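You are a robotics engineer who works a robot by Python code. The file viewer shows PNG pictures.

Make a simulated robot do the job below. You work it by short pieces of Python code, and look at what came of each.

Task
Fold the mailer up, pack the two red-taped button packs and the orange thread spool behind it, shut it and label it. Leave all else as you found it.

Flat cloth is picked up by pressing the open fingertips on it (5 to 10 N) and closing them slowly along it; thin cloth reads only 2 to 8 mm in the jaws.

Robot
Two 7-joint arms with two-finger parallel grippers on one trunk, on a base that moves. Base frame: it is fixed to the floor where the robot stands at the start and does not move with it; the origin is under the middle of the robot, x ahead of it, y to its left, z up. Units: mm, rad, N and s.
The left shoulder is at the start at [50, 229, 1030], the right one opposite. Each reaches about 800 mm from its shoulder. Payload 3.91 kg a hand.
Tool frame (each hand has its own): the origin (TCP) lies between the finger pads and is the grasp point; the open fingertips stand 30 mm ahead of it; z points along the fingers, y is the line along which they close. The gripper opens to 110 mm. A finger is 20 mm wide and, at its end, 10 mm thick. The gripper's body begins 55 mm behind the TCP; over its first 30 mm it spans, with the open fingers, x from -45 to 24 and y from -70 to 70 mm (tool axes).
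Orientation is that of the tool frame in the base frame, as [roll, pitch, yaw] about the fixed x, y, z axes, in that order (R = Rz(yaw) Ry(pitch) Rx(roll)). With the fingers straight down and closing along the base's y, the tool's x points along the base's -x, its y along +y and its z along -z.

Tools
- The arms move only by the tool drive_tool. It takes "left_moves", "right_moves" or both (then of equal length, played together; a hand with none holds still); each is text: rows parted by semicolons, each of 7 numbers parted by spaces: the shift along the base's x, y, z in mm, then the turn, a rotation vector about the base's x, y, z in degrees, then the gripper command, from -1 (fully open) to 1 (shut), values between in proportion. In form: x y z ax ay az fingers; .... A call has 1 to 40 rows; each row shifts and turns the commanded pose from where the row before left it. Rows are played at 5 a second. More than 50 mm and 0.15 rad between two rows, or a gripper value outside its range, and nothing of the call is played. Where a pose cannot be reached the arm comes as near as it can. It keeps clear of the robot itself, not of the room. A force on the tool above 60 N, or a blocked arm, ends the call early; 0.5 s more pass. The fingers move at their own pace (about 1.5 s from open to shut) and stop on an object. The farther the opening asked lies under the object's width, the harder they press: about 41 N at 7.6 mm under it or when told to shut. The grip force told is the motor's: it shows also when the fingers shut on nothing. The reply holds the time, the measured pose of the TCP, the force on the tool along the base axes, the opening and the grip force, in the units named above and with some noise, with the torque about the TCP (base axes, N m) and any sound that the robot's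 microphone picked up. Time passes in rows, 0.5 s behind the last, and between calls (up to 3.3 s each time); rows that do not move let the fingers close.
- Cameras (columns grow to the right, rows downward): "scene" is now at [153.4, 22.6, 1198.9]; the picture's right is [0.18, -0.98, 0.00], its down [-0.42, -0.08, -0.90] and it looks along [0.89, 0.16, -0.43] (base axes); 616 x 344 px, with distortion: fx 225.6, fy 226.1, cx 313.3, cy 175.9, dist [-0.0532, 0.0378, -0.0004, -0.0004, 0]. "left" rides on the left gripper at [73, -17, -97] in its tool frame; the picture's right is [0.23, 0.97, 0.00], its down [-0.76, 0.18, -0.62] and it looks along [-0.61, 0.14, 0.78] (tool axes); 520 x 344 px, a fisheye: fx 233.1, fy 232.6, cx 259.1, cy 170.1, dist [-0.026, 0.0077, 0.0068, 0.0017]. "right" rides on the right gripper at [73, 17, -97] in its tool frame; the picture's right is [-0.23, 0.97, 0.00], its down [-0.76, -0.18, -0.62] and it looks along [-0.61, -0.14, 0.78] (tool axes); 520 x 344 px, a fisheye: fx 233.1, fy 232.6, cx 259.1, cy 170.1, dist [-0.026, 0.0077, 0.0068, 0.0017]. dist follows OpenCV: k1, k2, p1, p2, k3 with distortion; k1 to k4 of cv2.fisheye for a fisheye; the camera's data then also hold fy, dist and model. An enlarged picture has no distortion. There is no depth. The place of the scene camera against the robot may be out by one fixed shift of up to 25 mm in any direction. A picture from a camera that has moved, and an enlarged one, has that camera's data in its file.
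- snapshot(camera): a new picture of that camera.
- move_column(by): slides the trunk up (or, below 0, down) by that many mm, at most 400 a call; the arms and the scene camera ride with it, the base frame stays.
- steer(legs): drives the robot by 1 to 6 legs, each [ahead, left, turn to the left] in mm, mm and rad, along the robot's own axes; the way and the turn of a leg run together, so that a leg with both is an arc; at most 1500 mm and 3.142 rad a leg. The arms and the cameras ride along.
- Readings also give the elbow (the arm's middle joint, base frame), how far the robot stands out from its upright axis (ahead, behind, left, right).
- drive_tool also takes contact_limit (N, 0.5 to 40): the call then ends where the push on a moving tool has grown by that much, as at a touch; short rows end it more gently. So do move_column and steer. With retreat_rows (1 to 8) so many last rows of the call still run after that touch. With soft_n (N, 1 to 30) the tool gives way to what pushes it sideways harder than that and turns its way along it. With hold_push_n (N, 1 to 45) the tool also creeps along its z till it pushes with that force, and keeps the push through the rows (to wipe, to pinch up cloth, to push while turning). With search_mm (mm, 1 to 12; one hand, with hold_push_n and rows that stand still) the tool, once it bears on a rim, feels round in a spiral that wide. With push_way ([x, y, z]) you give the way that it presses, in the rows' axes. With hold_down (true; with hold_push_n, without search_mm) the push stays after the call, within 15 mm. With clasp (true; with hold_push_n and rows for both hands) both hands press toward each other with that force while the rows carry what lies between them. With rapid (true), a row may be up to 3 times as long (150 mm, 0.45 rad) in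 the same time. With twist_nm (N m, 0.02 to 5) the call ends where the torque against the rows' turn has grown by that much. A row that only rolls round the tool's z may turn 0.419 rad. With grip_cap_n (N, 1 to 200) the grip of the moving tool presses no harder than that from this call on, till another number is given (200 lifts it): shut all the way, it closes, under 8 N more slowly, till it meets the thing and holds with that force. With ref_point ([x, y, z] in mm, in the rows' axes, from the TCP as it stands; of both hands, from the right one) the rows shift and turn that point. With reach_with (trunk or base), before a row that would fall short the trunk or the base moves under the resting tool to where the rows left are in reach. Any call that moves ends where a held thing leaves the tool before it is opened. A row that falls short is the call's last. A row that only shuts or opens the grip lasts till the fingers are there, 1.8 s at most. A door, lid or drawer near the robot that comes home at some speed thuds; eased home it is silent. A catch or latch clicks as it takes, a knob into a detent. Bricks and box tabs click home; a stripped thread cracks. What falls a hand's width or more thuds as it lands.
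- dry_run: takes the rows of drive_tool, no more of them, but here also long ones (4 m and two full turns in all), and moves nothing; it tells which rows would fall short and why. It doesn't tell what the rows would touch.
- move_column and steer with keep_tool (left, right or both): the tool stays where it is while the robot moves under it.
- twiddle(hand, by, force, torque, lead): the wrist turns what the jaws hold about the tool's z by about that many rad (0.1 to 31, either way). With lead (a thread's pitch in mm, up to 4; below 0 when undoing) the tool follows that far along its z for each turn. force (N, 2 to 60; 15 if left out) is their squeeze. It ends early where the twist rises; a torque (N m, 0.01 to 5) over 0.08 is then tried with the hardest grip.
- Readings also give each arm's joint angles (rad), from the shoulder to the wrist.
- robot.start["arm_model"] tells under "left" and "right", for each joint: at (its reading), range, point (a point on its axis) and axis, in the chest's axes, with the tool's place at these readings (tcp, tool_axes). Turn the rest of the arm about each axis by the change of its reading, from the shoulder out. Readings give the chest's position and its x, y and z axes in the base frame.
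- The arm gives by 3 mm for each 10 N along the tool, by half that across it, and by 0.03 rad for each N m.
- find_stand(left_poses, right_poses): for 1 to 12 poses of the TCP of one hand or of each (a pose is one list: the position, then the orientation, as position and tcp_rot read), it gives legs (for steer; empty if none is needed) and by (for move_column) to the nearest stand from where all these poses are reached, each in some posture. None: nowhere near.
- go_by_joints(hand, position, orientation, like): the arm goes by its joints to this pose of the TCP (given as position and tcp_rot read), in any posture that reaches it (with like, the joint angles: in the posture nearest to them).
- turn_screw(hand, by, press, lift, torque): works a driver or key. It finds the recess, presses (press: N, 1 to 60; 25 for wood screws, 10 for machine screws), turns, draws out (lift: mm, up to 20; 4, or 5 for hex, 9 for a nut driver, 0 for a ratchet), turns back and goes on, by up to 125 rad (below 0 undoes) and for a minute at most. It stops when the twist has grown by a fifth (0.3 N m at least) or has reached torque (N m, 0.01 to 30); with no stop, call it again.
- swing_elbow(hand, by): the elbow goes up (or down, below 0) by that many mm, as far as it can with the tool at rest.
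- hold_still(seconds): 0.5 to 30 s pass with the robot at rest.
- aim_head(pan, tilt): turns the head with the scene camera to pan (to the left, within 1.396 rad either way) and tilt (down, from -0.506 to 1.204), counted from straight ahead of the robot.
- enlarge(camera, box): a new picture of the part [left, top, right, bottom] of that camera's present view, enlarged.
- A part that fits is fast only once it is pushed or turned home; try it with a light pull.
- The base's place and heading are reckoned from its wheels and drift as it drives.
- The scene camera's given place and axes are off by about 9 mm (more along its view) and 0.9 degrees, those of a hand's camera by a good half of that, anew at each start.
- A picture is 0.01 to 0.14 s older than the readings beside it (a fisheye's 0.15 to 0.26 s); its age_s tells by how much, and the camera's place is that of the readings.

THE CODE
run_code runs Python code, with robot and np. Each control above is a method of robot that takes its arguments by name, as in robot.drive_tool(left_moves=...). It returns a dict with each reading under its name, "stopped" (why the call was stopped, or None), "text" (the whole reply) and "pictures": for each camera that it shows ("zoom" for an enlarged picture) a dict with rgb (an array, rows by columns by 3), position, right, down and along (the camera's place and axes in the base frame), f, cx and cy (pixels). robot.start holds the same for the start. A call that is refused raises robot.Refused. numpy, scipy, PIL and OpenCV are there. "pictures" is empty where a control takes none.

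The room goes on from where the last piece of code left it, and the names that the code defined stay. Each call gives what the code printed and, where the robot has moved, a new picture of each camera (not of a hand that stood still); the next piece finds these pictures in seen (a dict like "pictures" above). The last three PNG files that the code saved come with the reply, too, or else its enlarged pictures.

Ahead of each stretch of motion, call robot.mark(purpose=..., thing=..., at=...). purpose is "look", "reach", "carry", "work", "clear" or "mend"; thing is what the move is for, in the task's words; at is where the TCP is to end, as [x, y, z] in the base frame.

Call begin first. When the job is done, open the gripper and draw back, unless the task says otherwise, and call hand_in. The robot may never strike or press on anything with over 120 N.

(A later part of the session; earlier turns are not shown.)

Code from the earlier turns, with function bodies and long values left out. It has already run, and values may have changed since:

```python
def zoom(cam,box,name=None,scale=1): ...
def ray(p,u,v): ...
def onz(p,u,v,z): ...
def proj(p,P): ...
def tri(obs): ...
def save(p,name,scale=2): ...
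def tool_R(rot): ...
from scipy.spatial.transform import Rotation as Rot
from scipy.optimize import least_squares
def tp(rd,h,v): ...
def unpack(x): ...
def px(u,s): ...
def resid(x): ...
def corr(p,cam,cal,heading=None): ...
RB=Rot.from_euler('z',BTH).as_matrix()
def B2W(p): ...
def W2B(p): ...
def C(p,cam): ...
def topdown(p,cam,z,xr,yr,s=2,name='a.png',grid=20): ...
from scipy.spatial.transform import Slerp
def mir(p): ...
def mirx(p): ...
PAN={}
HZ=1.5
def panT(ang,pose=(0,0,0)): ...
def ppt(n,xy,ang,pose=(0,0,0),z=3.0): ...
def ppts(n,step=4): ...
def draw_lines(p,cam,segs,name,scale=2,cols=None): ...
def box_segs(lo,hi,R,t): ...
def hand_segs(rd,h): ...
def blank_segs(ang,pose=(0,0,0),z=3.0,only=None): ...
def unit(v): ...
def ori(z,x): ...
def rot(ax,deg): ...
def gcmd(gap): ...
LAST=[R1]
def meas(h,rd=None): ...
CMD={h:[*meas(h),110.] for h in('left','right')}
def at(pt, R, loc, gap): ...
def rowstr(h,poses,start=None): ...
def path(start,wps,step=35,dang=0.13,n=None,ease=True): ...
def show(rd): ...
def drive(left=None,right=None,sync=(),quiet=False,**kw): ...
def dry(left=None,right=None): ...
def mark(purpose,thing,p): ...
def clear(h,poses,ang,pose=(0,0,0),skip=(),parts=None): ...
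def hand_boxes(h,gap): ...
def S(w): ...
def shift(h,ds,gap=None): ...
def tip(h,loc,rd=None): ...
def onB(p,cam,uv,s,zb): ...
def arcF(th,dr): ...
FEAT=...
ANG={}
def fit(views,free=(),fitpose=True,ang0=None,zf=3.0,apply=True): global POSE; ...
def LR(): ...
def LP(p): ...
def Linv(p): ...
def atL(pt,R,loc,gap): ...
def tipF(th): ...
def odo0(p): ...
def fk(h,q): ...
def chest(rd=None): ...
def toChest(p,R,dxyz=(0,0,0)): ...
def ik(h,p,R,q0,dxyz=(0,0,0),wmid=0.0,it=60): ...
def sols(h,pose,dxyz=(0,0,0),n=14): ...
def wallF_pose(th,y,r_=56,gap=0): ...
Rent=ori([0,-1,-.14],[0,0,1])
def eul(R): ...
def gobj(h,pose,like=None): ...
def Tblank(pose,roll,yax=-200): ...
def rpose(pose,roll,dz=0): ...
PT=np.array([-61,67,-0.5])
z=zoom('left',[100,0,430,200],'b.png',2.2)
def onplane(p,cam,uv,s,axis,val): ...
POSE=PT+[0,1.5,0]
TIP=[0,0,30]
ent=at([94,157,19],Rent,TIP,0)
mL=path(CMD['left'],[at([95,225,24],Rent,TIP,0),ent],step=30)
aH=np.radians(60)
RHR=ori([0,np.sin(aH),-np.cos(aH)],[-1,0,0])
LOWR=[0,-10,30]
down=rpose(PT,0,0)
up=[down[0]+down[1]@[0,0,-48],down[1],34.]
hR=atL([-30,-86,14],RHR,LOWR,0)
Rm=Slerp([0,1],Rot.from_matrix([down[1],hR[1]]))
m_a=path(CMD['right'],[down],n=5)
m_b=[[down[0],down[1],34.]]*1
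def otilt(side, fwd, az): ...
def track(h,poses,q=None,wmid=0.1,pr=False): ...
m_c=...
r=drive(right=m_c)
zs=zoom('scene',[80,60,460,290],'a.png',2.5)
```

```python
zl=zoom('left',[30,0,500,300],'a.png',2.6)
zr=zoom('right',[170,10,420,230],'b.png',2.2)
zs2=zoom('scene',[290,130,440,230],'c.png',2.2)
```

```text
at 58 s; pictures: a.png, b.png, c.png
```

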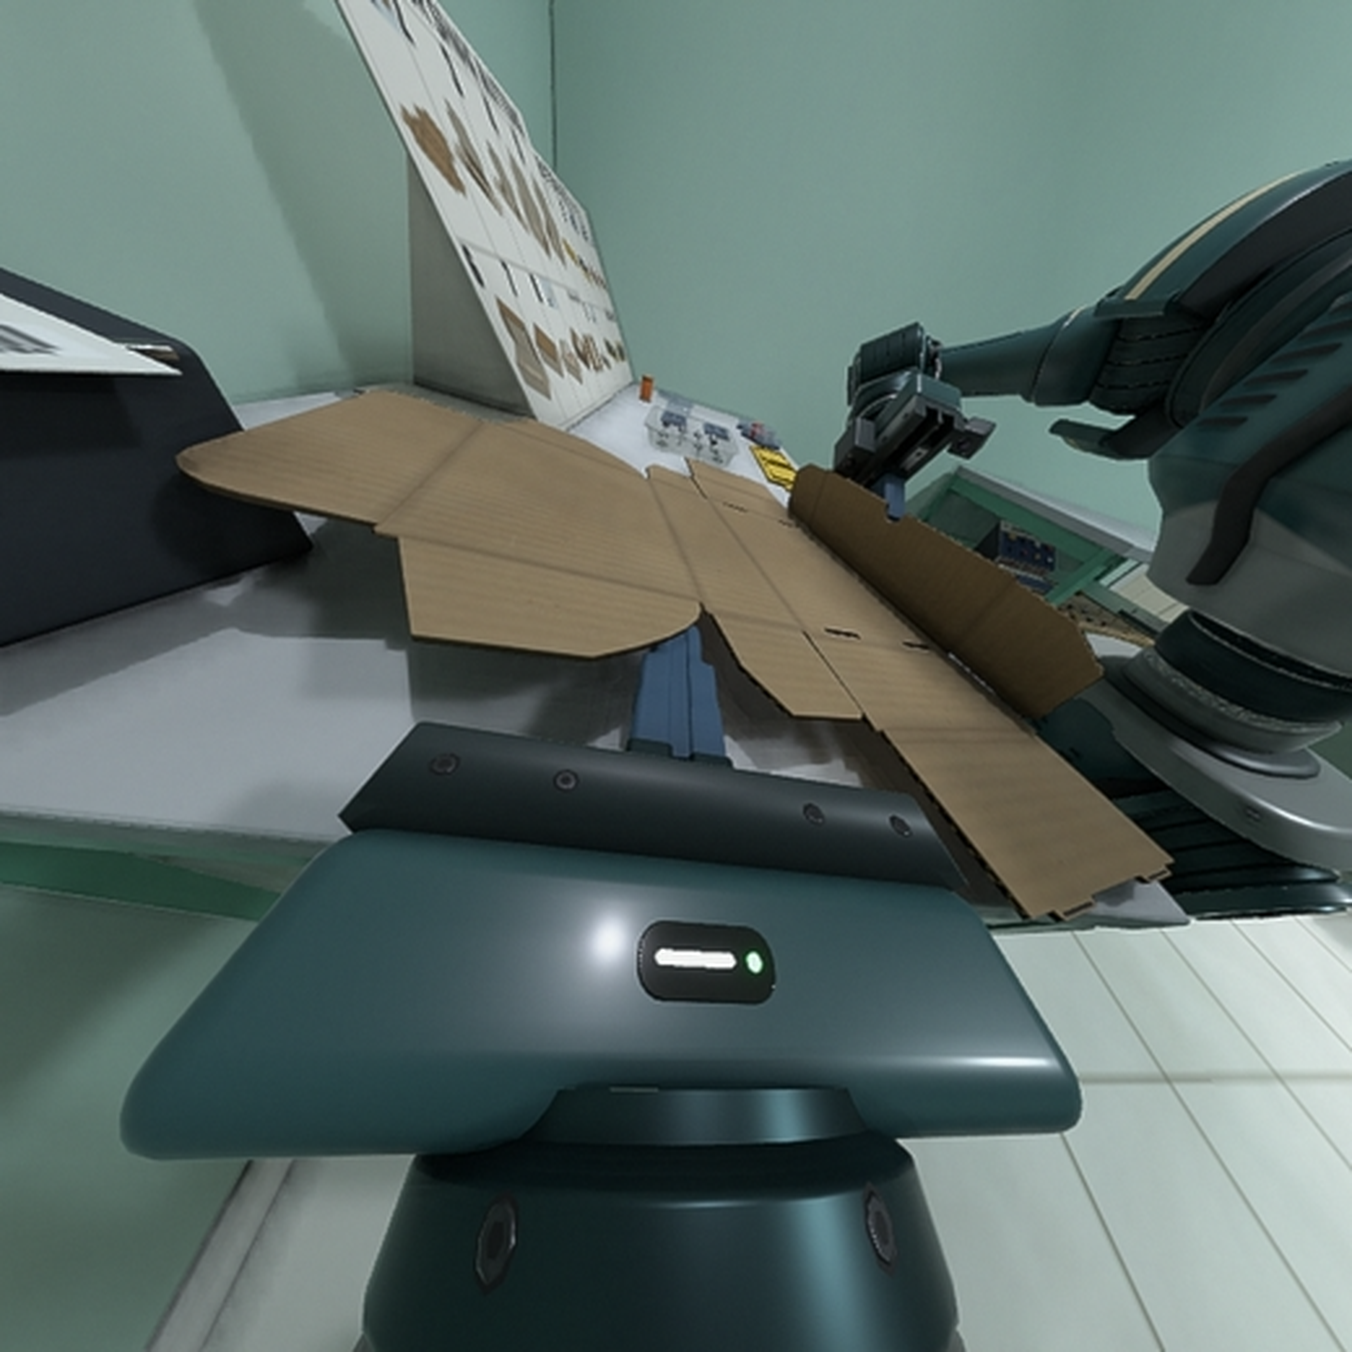

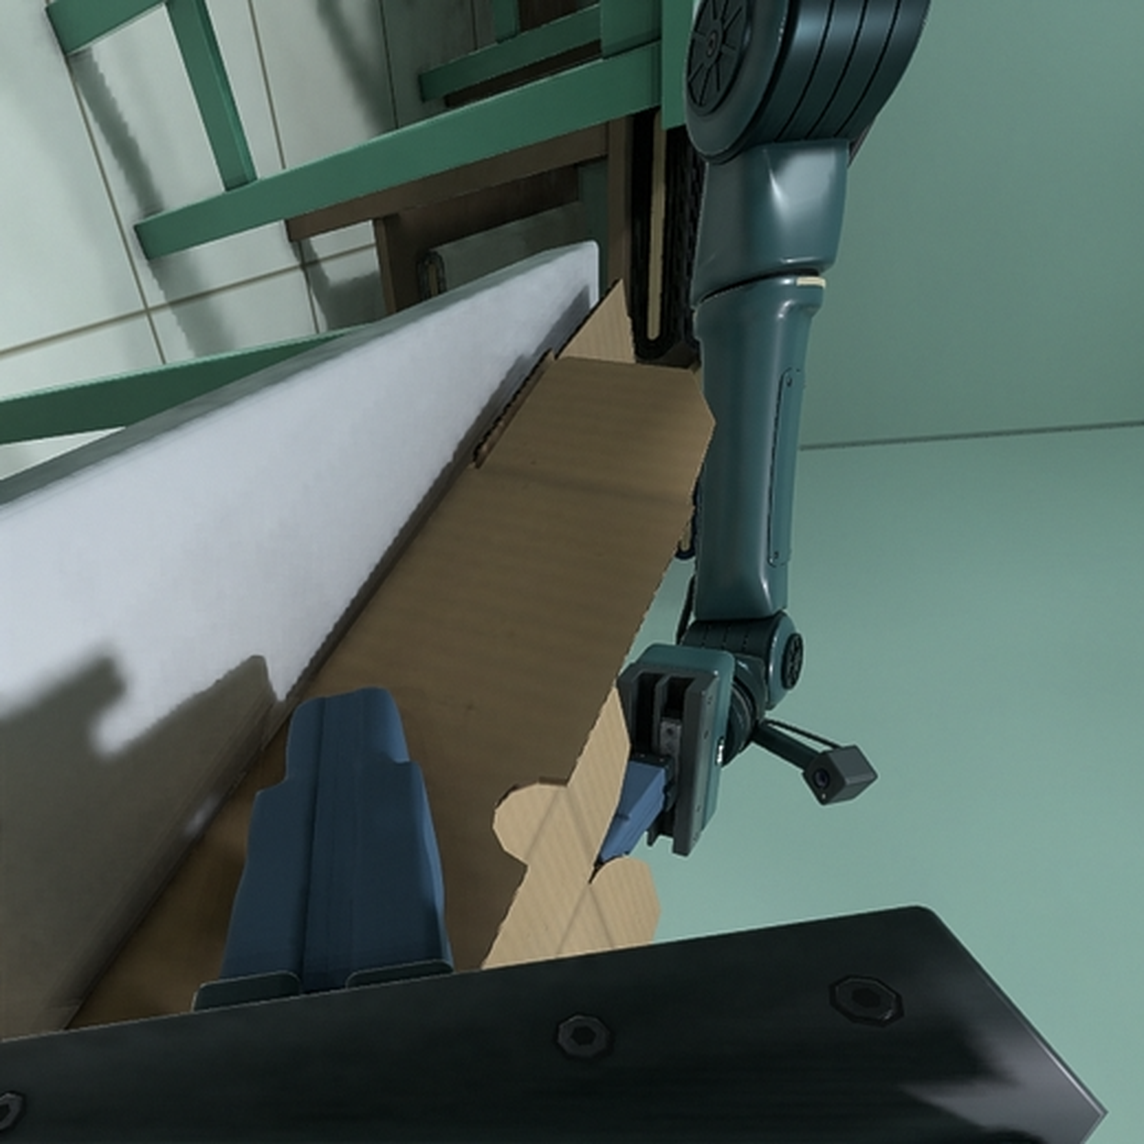

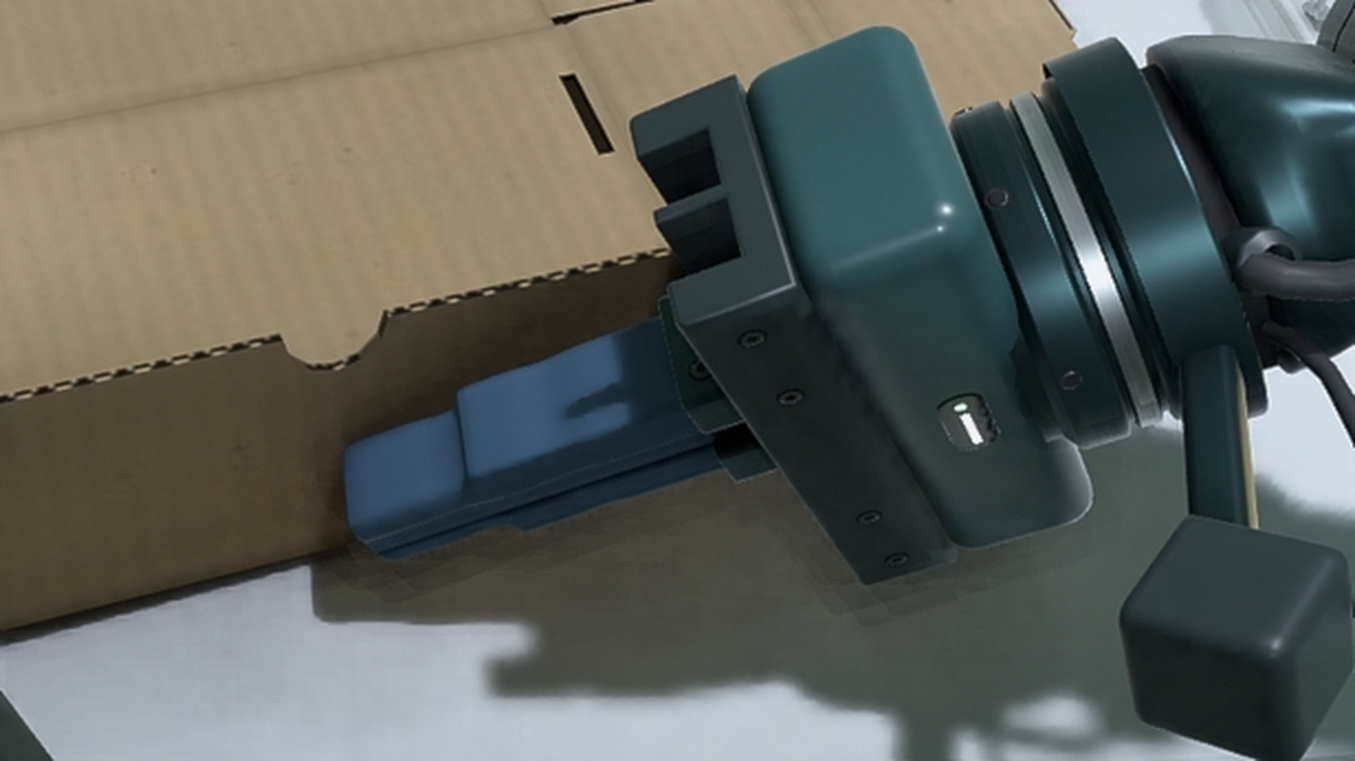

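```python
def panT(ang,pose=(0,0,0)):
    T={}
    for n,(par,hp,ax,poly) in PAN.items():
        if par is None:
            ex=list(pose[3:])+[0,0,0]
            T[n]=(rot([0,0,1],pose[2])@rot([0,1,0],ex[2])@rot([1,0,0],ex[1]),np.array([pose[0],pose[1],ex[0]],float));continue
        R=Rot.from_rotvec(np.array(ax,float)*np.radians(ang.get(n,0))).as_matrix(); h=np.array([hp[0],hp[1],HZ])
        Rp,tp_=T[par]; T[n]=(Rp@R,Rp@(h-R@h)+tp_)
    return T
def fit6(views,free=(),ang0=None,pose0=None,zf=3.0):
    a0=dict(ANG); a0.update(ang0 or {}); p0=np.r_[POSE,0,0,0] if pose0 is None else np.array(pose0,float)
    def un(x):
        a=dict(a0); a.update(dict(zip(free,x[6:]))); return a,x[:6]
    def res(x):
        a,po=un(x);T=panT(a,po);o=[]
        for p,cam,s,d in views:
            q=C(p,cam)
            for k,uv in d.items():
                n,xy=FEAT[k] if isinstance(k,str) else (k[0],k[1:3])
                zz=k[3] if (not isinstance(k,str) and len(k)>3) else zf
                X=B2W(T[n][0]@np.array([*xy,zz])+T[n][1])
                o.append((proj(q,X)[0]-px(uv,s))*((X-q['position'])@q['along'])/q['f'])
        return np.r_[np.concatenate(o),(x[:6]-p0)*0.003,(x[6:]-[a0.get(k,0) for k in free])*0.02]
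    so=least_squares(res,np.r_[p0,[a0.get(k,0) for k in free]])
    a,po=un(so.x); ks=[k for v in views for k in v[3]]
    print('pose x y yaw z roll pitch',np.round(po,1),{k:round(float(a[k]),1) for k in free},'res',{str(k):round(float(np.hypot(*so.fun[2*i:2*i+2])),1) for i,k in enumerate(ks)})
    return a,po
a6,p6=fit6([(zs,'scene',2.5,dict(lidL=(651,102),lidR=(950,66),dL1=(569,200),dL2=(560,141),dR1=(1062,122),dR2=(1039,76),eBL0=(553,362),eBL1=(548,303),eBR1=(1131,201),eBR0=(1159,248),iLb=(394,414),iLf=(384,656),oLb=(542,374),iRb=(1286,235),sLB=(697,397),sRB=(1079,319),fwL=(696,483),eFL1=(536,552),eFL2=(590,516),nL=(931,429),nR=(981,418))),
(zl,'left',2.6,dict(lidL=(376,527),dL2=(412,634),dL1=(597,654),eBL1=(790,714),eBL0=(861,714),iLb=(1028,917),iLf=(1173,861),sLB=(843,633),eFL1=(1103,672),iRb=(688,461)))],free=['F','B','lid','oL','oR','dL'],ang0={'F':100})
for k,xy in (('tuck',(314,72)),('tuck',(295,91.5)),('base',(-66,108)),('base',(-66,-108)),('base',(66,108)),('base',(66,-108)),('F',(-128.5,-105)),('F',(-128.5,0)),('lid',(128.5,97)),('lid',(156,97)),('iR',(-60,-238)),('iR',(60,-238)),('iL',(-60,238))): print(k,xy,ppt(k,xy,a6,p6).round(1))
print(clear('right',[[*meas('right'),0]],a6,p6)); print(clear('left',[[*meas('left'),0]],a6,p6))
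draw_lines(zs,'scene',blank_segs(a6,p6),'a.png',2.5)
```

```text
pose x y yaw z roll pitch [-21.   11.4  13.1   9.4   1.5  -5.2] {'F': 103.9, 'B': 1.0, 'lid': 1.3, 'oL': 0.2, 'oR': 0.4, 'dL': 1.1} res {'lidL': 1.8, 'lidR': 1.9, 'dL1': 1.0, 'dL2': 1.6, 'dR1': 1.3, 'dR2': 1.0, 'eBL0': 1.0, 'eBL1': 2.2, 'eBR1': 0.8, 'eBR0': 2.1, 'iLb': 3.0, 'iLf': 3.0, 'oLb': 0.8, 'iRb': 5.3, 'sLB': 2.1, 'sRB': 0.5, 'fwL': 3.8, 'eFL1': 1.1, 'eFL2': 1.2, 'nL': 2.1, 'nR': 1.2}
tuck (314, 72) [265.8 151.9  51.6]
tuck (295, 91.5) [243.  166.6  49.6]
base (-66, 108) [-110.   101.4    9.2]
base (-66, -108) [ -60.5 -108.8    3.6]
base (66, 108) [ 18.  131.3  21.2]
base (66, -108) [ 67.5 -78.9  15.6]
F (-128.5, -105) [ -50.  -104.8   63.7]
F (-128.5, 0) [-74.1  -2.7  66.4]
lid (128.5, 97) [ 81.  134.6  27.7]
lid (156, 97) [107.5 140.8  31.4]
iR (-60, -238) [ -24.9 -233.9    1.7]
iR (60, -238) [  91.5 -206.8   12.6]
iL (-60, 238) [-134.   229.2   13.5]
[(np.float64(-1.5), ('body', 'eFR'), 0), (np.float64(-0.6), ('f+', 'F'), 0), (np.float64(-0.4), ('f-', 'F'), 0), (np.float64(1.2), ('body', 'F'), 0), (np.float64(4.6), ('wrist', 'eFR'), 0), (np.float64(5.3), ('f-u', 'F'), 0), (np.float64(5.8), ('f+u', 'F'), 0)]
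[(np.float64(-1.5), ('f+', 'dL'), 0), (np.float64(-1.5), ('f-', 'dL'), 0), (np.float64(-1.5), ('f-u', 'dL'), 0), (np.float64(4.3), ('f+u', 'dL'), 0)]
at 58 s; pictures: a.png
```

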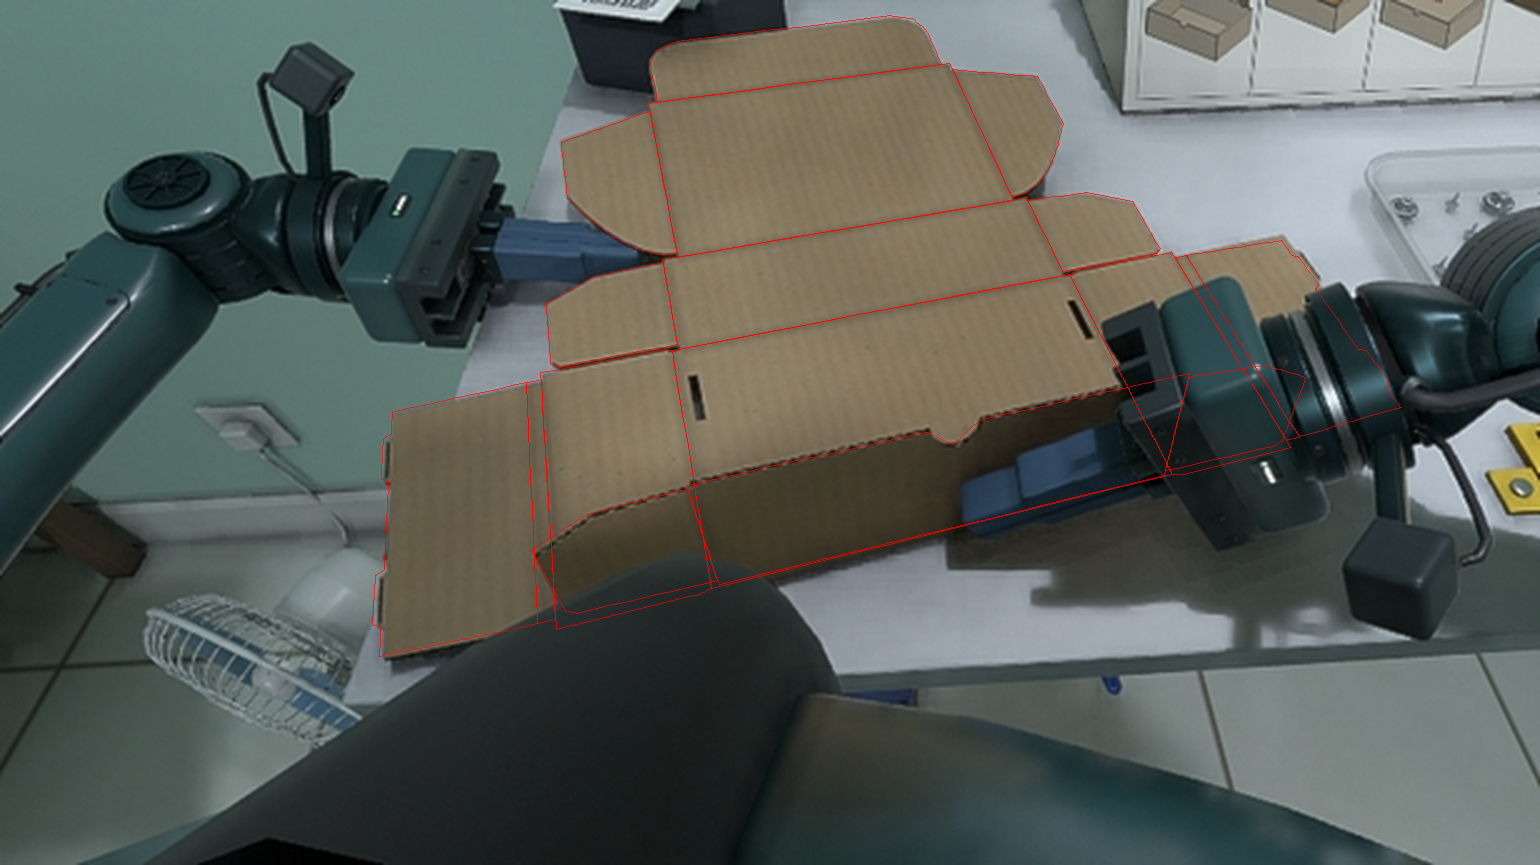

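```python
POSE=np.array(p6[:3])
pR,RR,_=CMD['right']
ex=LR()@[1,0,0]
mR=path(CMD['right'],[[pR-22*ex+[0,0,14],RR,0.],[pR-42*ex+[0,-8,45],RR,0.],[pR-30*ex+[8,-25,92],rot([0,0,1],5)@RR,0.]],step=22)
mark('mend','mailer',mR[-1][0])
dry(right=mR)
r=drive(right=mR)
zs=zoom('scene',[80,40,460,270],'a.png',2.5)
draw_lines(zs,'scene',blank_segs(ANG,p6),'a.png',2.5)
zl=zoom('left',[130,0,500,300],'b.png',2.2)
```

```text
every row is in reach
t=60.0 stopped=None
left p=[ 93.9 186.3  23.3] err=[-0.1 -0.4  0.1] aerr=[0.3 0.2 0.1] gap=0.0 gf=31.5 F=[-0.3  2.5  1.1] T=[ 0.07 -0.01  0.04] q=[ 0.6   0.68 -0.55  1.4   2.23 -1.29  1.72]
right p=[-113.7  -67.9  129.1] err=[-0.5  2.2 -0.6] aerr=[ 0.2 -0.3 -0.4] gap=0.0 gf=14.6 F=[ 0.4  0.1 -0.3] T=[ 0.   -0.04 -0.01] q=[ 1.08  1.28 -1.06  2.42 -0.98  0.83 -2.35]
right joints allow a turn about the tool's z of: [5.585, -0.698]
stops so far: 1
chest z 1028.2
at 60 s; pictures: scene, right, a.png, b.png
```

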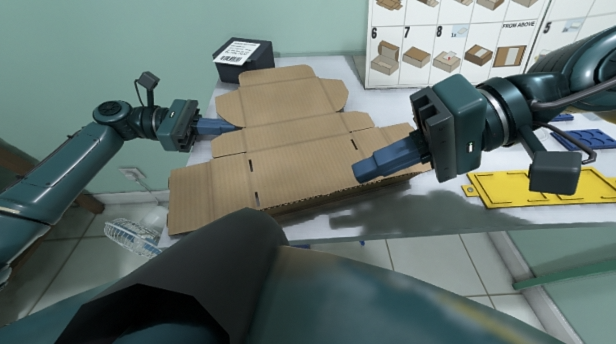

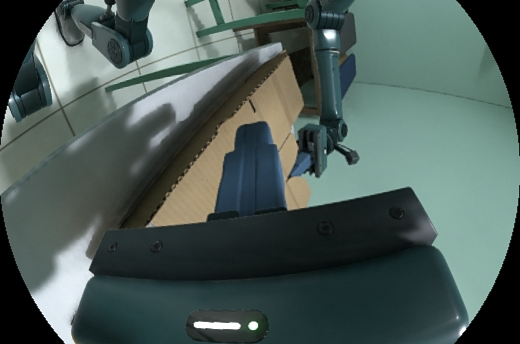

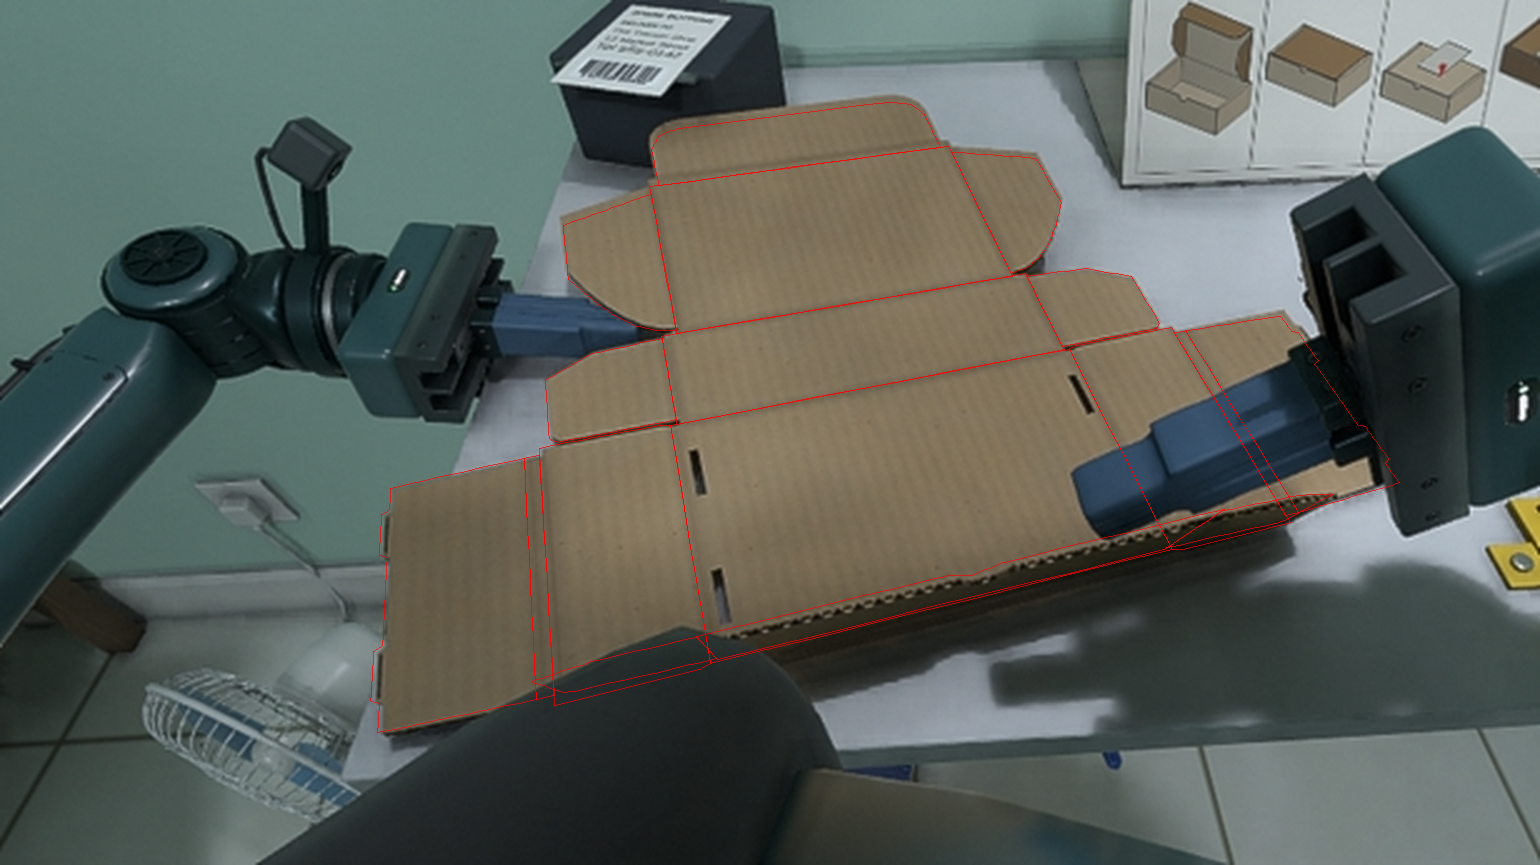

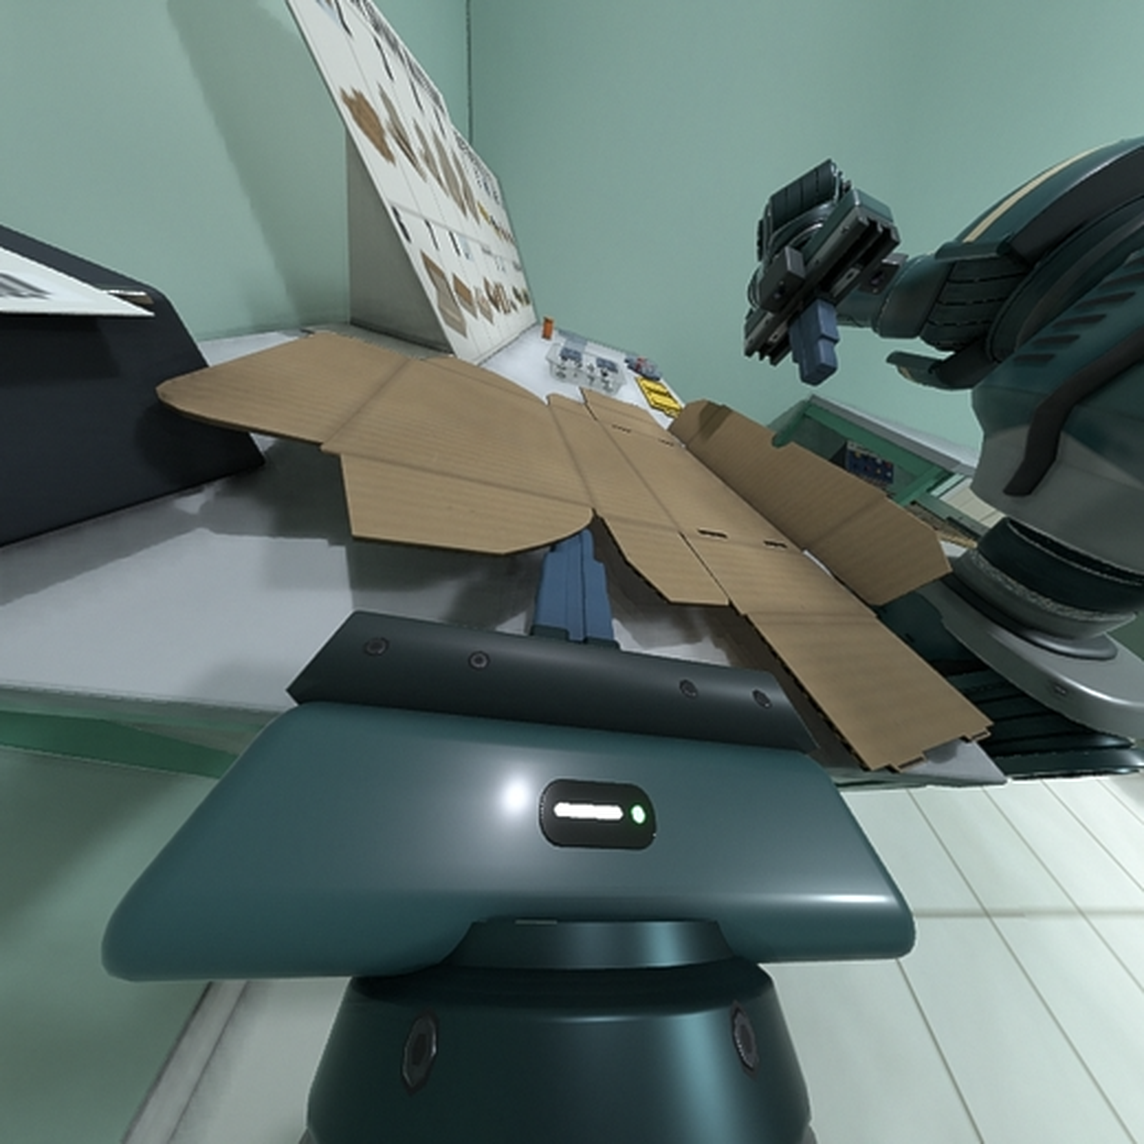

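```python
hR=atL([-27,-86,13],RHR,LOWR,0)
mR=path(CMD['right'],[atL([-40,-84,92],RHR,LOWR,0),atL([-27,-86,55],RHR,LOWR,0),hR],step=26)
print(clear('right',mR,ANG,p6)); dry(right=mR)
mark('mend','mailer',hR[0])
r=drive(right=mR,quiet=True); print(r['stopped'],r['right_ft_force'])
r=drive(right=[CMD['right']]*3,hold_push_n=12,push_way=[0,0,-1],hold_down=True)
zs=zoom('scene',[80,40,460,270],'a.png',2.5)
draw_lines(zs,'scene',blank_segs({**ANG,'B':10},POSE),'a.png',2.5)
```

```text
[(np.float64(4.8), ('f-', 'base'), 8)]
every row is in reach
None [-0.5, 0.3, -0.4]
t=63.2 stopped=None
left p=[ 93.9 186.1  23.2] err=[-0.1 -0.6  0. ] aerr=[0.4 0.1 0.1] gap=0.0 gf=31.1 F=[ 0.5  1.9 -0.3] T=[ 0.24 -0.01  0.05] q=[ 0.6   0.68 -0.56  1.4   2.23 -1.29  1.72]
right p=[-23.2 -96.   28. ] err=[-0.2  2.9 -8.7] aerr=[ 0.4 -0.3 -0.2] gap=0.0 gf=14.3 F=[-0.7 -1.1  8.5] T=[0.2  0.04 0.02] q=[ 0.94  1.05 -1.15  1.9  -0.9   1.07 -2.88]
left_mean force: [-2.15, 1.14, -0.01]
right_mean force: [0.23, -0.28, 3.38]
right joints allow a turn about the tool's z of: [6.283, -0.175]
stops so far: 1
chest z 1030.0
at 63 s; pictures: scene, right, a.png
```

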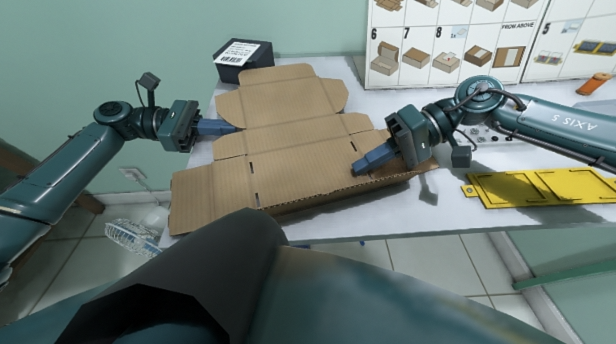

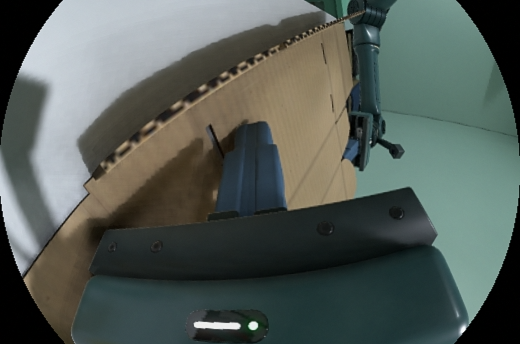

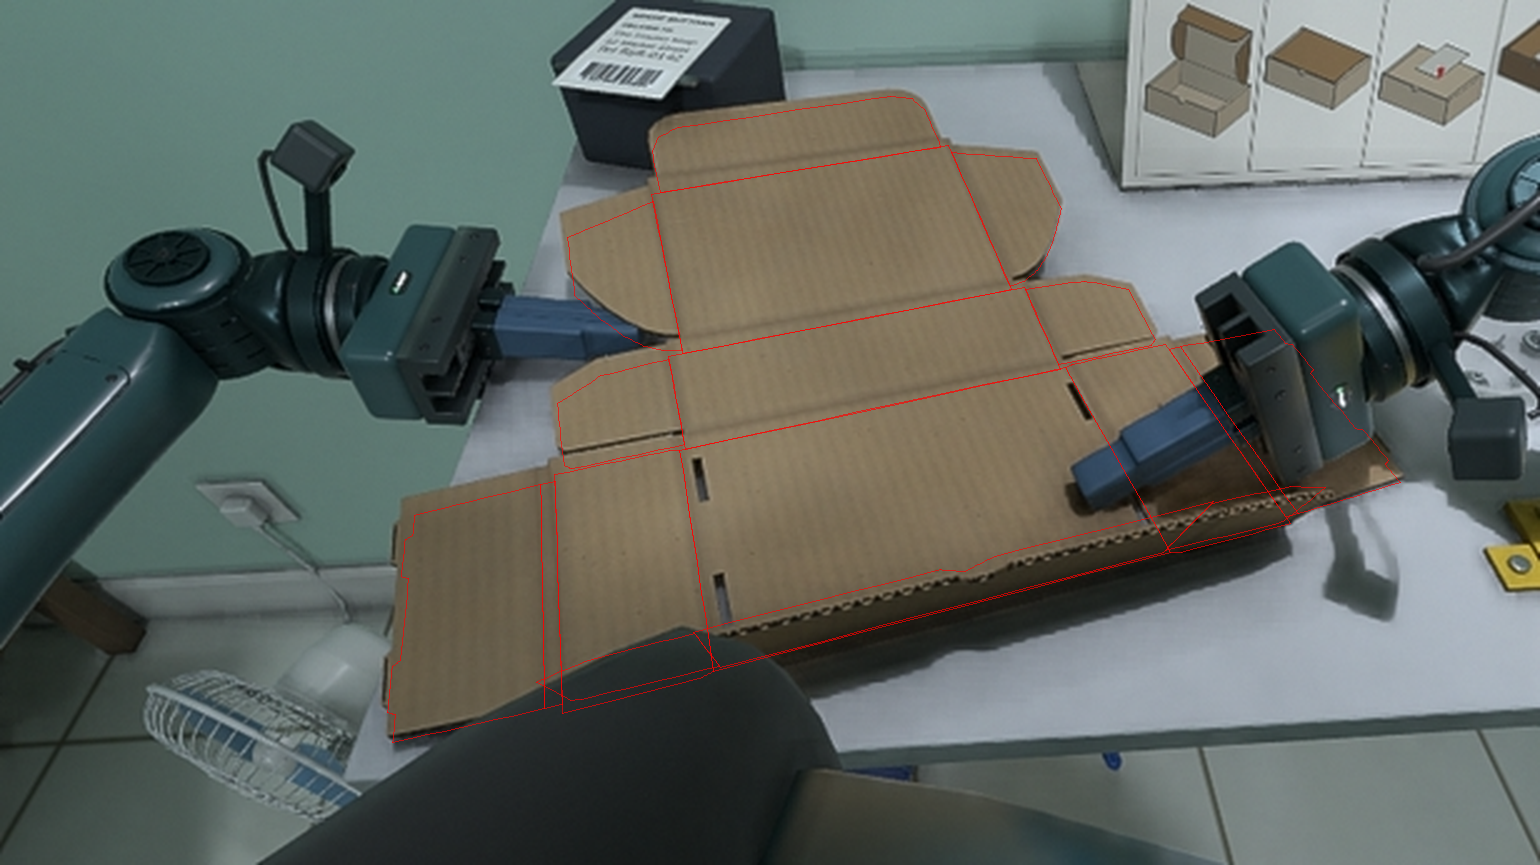

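```python
t0=tip('right',LOWR); print(t0)
RR=CMD['right'][1]
t1=np.array([-90,-17,t0[2]])
mR=path(CMD['right'],[at(t0+(t1-t0)*[.55,.42,0],rot([0,0,1],-7)@RR,LOWR,0),at(t1,rot([0,0,1],-14)@RR,LOWR,0)],n=11)
dry(right=mR)
mark('mend','mailer',mR[-1][0])
r=drive(right=mR,hold_push_n=13,push_way=[0,0,-1],hold_down=True)
zs=zoom('scene',[80,40,460,270],'a.png',2.5)
draw_lines(zs,'scene',blank_segs({**ANG,'B':10},(-61,67,0)),'a.png',2.5)
zl=zoom('left',[130,0,500,300],'b.png',2.2)
```

```text
[-27.76123749 -75.37954676   4.47497936]
every row is in reach
t=65.7 stopped=None
left p=[ 92.3 189.4  23.5] err=[-1.7  2.7  0.3] aerr=[0.2 0.2 0.1] gap=0.0 gf=31.3 F=[ 1.6  2.7 -2.3] T=[ 0.09 -0.    0.02] q=[ 0.6   0.68 -0.55  1.39  2.23 -1.29  1.71]
right p=[-88.1 -42.5  24.9] err=[ 2.5 -4.3 -3.1] aerr=[ 0.2 -0.3 -0.1] gap=0.0 gf=14.1 F=[ 0.6 -5.3 12.6] T=[ 0.13 -0.02 -0.08] q=[ 0.89  1.14 -1.26  2.31 -1.33  0.6  -2.36]
right joints allow a turn about the tool's z of: [6.283, -0.698]
stops so far: 1
chest z 1029.8
at 66 s; pictures: scene, right, a.png, b.png
```

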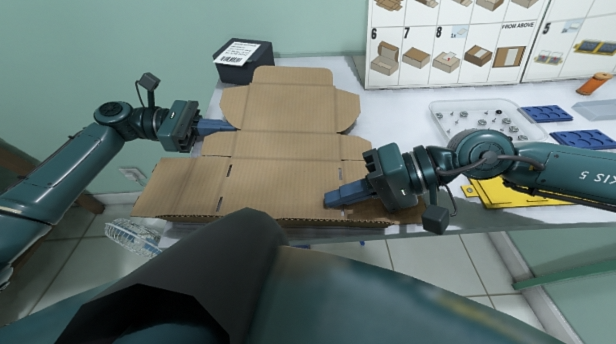

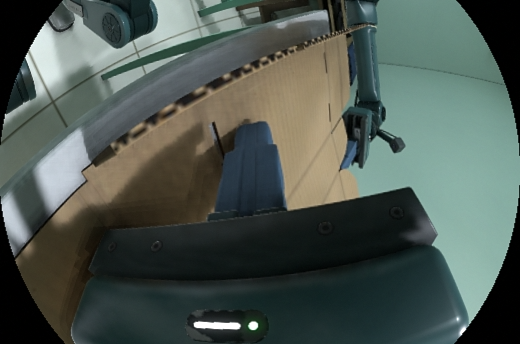

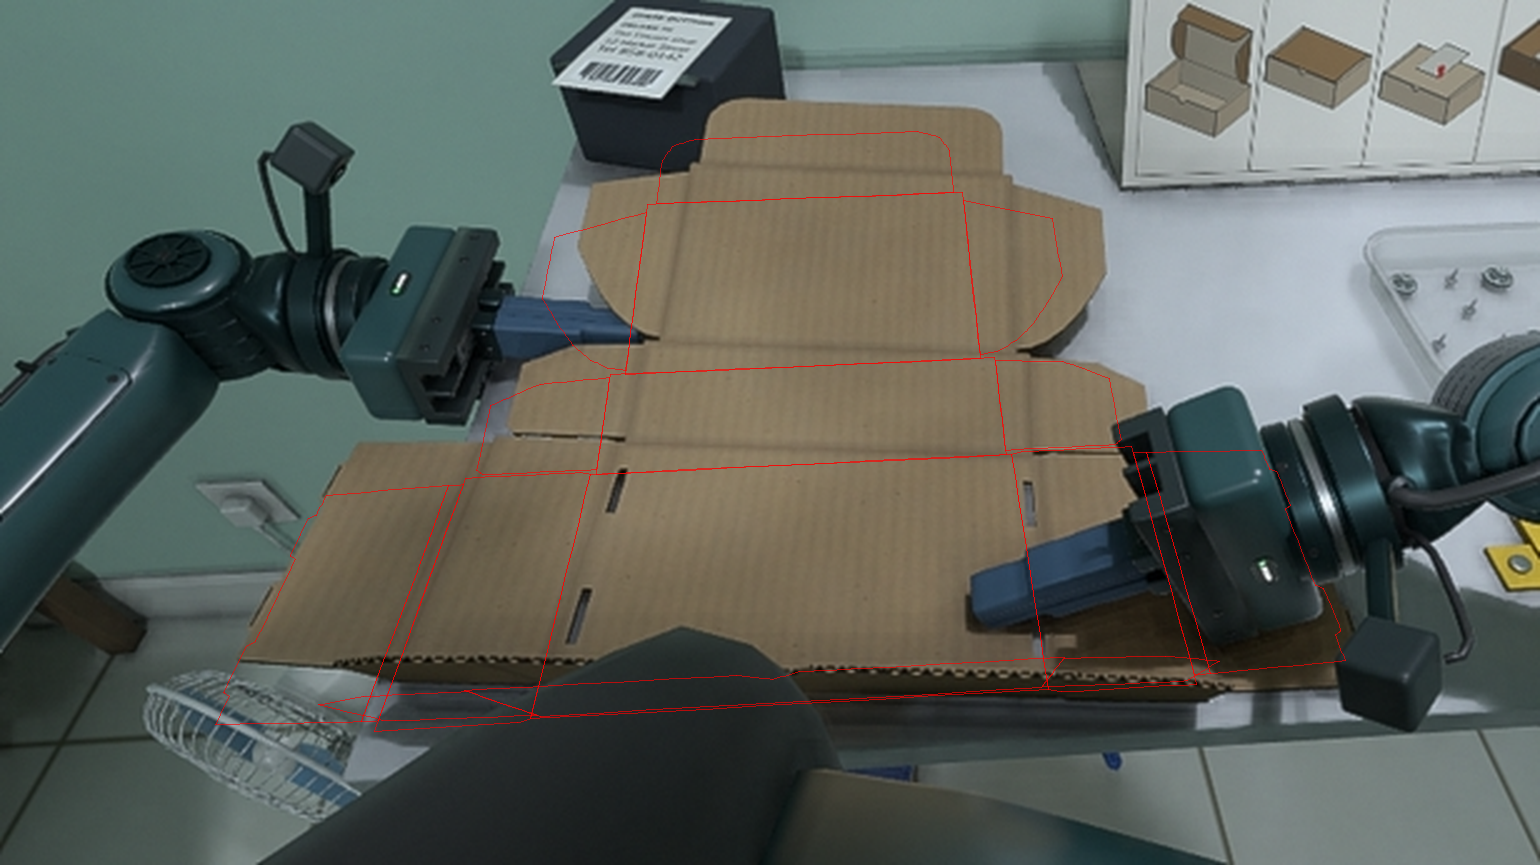

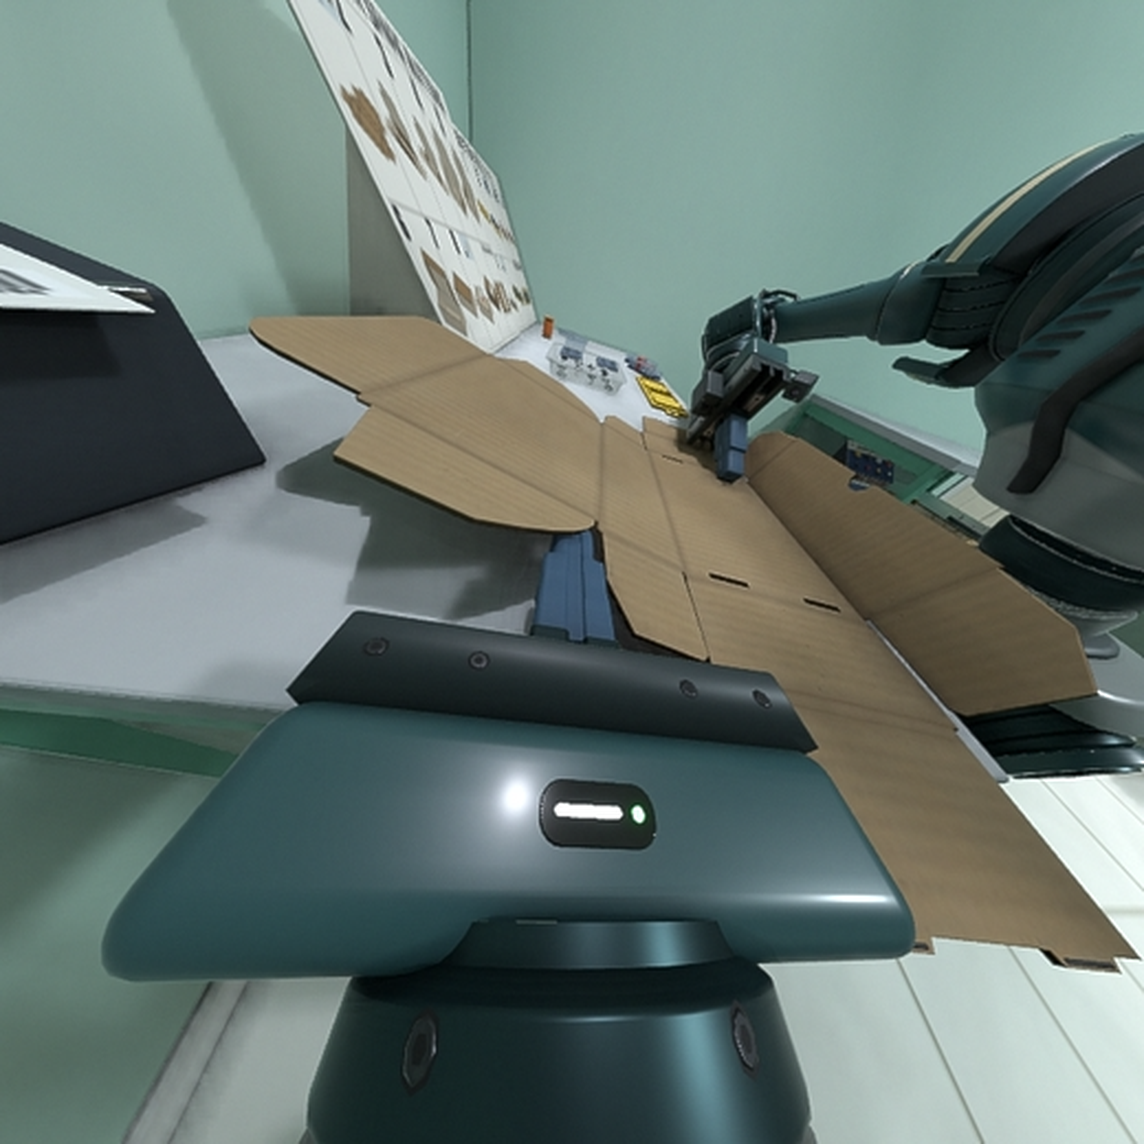

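```python
a6,p6=fit6([(zs,'scene',2.5,dict(lidL=(691,164),lidR=(1012,177),dL1=(578,245),dL2=(593,183),dR1=(1106,271),dR2=(1102,210),eBL0=(513,433),eBL1=(523,363),eBR1=(1145,386),iLb=(356,443),iLf=(238,660),oLb=(494,438),sLB=(617,491),sLF=(578,616),sRB=(1029,503),eFL1=(335,665),eFR1=(1230,690))),
(zl,'left',2.2,dict(lidL=(357,398),dL2=(334,457),dL1=(472,519),eBL1=(633,633),eBL0=(705,659),sLB=(728,580),sLF=(822,604),eFL1=(1098,696),iLf=(1140,958)))],free=['F','B','lid','tuck','oL','dL'],ang0={'F':74},pose0=[-55,57,-3,0,0,0])
POSE=np.array(p6[:3])
print('L tip local',Linv(tip('left',TIP)),'R',Linv(tip('right',LOWR)))
print('tuck corner',ppt('tuck',(314,72),a6,p6),ppt('tuck',(295,91.5),a6,p6))
z7=zoom('scene',[195,30,295,95],'c.png',2)
print([onB(z7,'scene',uv,2,73.4).round(1) for uv in((274,336),(584,378))])
```

```text
pose x y yaw z roll pitch [-54.1  57.6  -4.2   2.7   2.   -0.9] {'F': 68.4, 'B': 13.7, 'lid': -1.6, 'tuck': -0.0, 'oL': 0.1, 'dL': 6.9} res {'lidL': 1.3, 'lidR': 1.0, 'dL1': 1.4, 'dL2': 0.7, 'dR1': 1.1, 'dR2': 1.1, 'eBL0': 1.0, 'eBL1': 0.8, 'eBR1': 1.9, 'iLb': 1.9, 'iLf': 1.8, 'oLb': 1.7, 'sLB': 0.7, 'sLF': 1.8, 'sRB': 0.6, 'eFL1': 0.5, 'eFR1': 1.6}
L tip local [138.58022464 112.53498186  19.26196463] R [-27.48446556 -81.02350395   1.46080526]
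tuck corner [256.97378765 105.08818241  66.89932128] [239.92634723 126.00843502  63.2968491 ]
[array([272.3, 226.2,  73.4]), array([248.2, 153.3,  73.4])]
at 66 s; pictures: c.png
```

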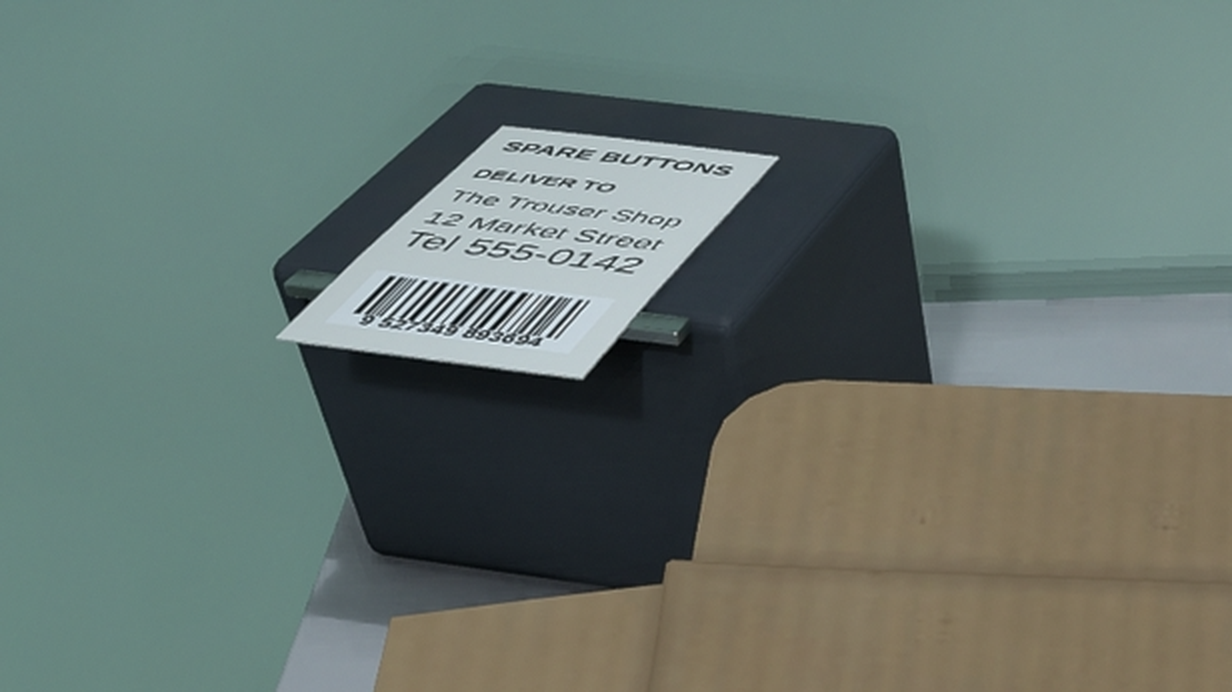

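```python
ANG.update(F=72.)
def oL(tilt,yaw):  # left hand pointing -y, camera up; wrist raised by tilt, moved back (+x) by yaw
    return rot([0,0,1],-yaw)@ori([0,-np.cos(np.radians(tilt)),-np.sin(np.radians(tilt))],[0,0,1])
def backpose(th,y=88,rc=78):
    t=np.radians(th); d=np.array([np.cos(t),0,np.sin(t)]); n=np.array([np.sin(t),0,-np.cos(t)])
    off=1.5+9*abs(np.sin(t))+10*abs(np.cos(t))
    tilt=np.interp(th,[25,45,85,125],[8,0,0,16]); yaw=np.interp(th,[22,60],[-4,11])
    return atL(np.array([66,y,1.5])+rc*d+off*n,oL(tilt,yaw),TIP,0)
print(backpose(22,112.5,74)[0],CMD['left'][0])
m1=[backpose(t,y,rc) for t,y,rc in((26,112,75),(32,109,76),(39,101,77),(47,93,78),(56,88,78),(65,88,78),(72,88,78),(75,88,78),(75,88,78),(75,88,78))]
m2=[backpose(t) for t in(79,87,97,107,117,126,133,137,138,138,138)]
for p in m1[:5]:
    lo,hi=hand_boxes('left',0)['body']; cs=np.array([[x,y,z] for x in(-45,) for y in(-20,20) for z in(-60,-105)])@p[1].T+p[0]; print(cs[:,1].min().round(),cs[:,2].min().round(),end='; ')
print()
for t in(120,130,138): print(t,clear('right',[[*meas('right'),0]],{**ANG,'B':t,'lid':4},POSE,skip=('base','oR','iR','tR')))
dry(left=m1+m2)
mark('work','mailer back wall',m2[-1][0])
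r=drive(right=[CMD['right']]*2,hold_push_n=24,push_way=[0,0,-1],hold_down=True,quiet=True)
r=drive(left=m1)
zs=zoom('scene',[80,20,460,250],'a.png',2.5)
draw_lines(zs,'scene',blank_segs({**ANG,'B':75},POSE),'a.png',2.5)
```

```text
[ 93.72229312 189.32249601  20.28264349] [ 94.         186.7102524   23.15943534]
254.0 -11.0; 248.0 -7.0; 237.0 -3.0; 226.0 3.0; 219.0 13.0; 
120 [(np.float64(-1.5), ('body', 'dR'), 0), (np.float64(2.9), ('rail', 'dR'), 0)]
130 [(np.float64(-1.5), ('body', 'dR'), 0), (np.float64(-1.5), ('rail', 'dR'), 0)]
138 [(np.float64(-1.5), ('body', 'dR'), 0), (np.float64(-1.5), ('rail', 'dR'), 0), (np.float64(2.8), ('f+u', 'dR'), 0)]
every row is in reach
t=68.1 stopped=stopped in row 7 (left hand): the force on the tool passed its limit at 63 N (the readings are from after the stop); the commanded pose is now the measured one
left p=[ 85.1 190.9  44.8] err=[ 26.6  23.8 -28.7] aerr=[2.2 1.6 5.1] gap=0.0 gf=0.1 F=[-0.1  0.5  3.1] T=[ 0.14 -0.05  0.05] q=[ 0.67  0.62 -0.55  1.26  2.33 -1.51  1.69]
right p=[-89.3 -40.3  27.2] err=[-1.3  1.4  3.1] aerr=[0.4 0.1 0.8] gap=0.0 gf=14.6 F=[-0.7  0.7  5. ] T=[ 0.02 -0.03  0.01] q=[ 0.88  1.14 -1.26  2.31 -1.3   0.61 -2.39]
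left joints allow a turn about the tool's z of: [4.887, -1.571]
stops so far: 2, the hardest at 63 N
stopped in row 7 (left hand): the force on the tool passed its limit at 63 N (the readings are from after the stop); the commanded pose is now the measured one
chest z 1030.0
at 68 s; hardest force stop 63 N; pictures: scene, left, a.png
```

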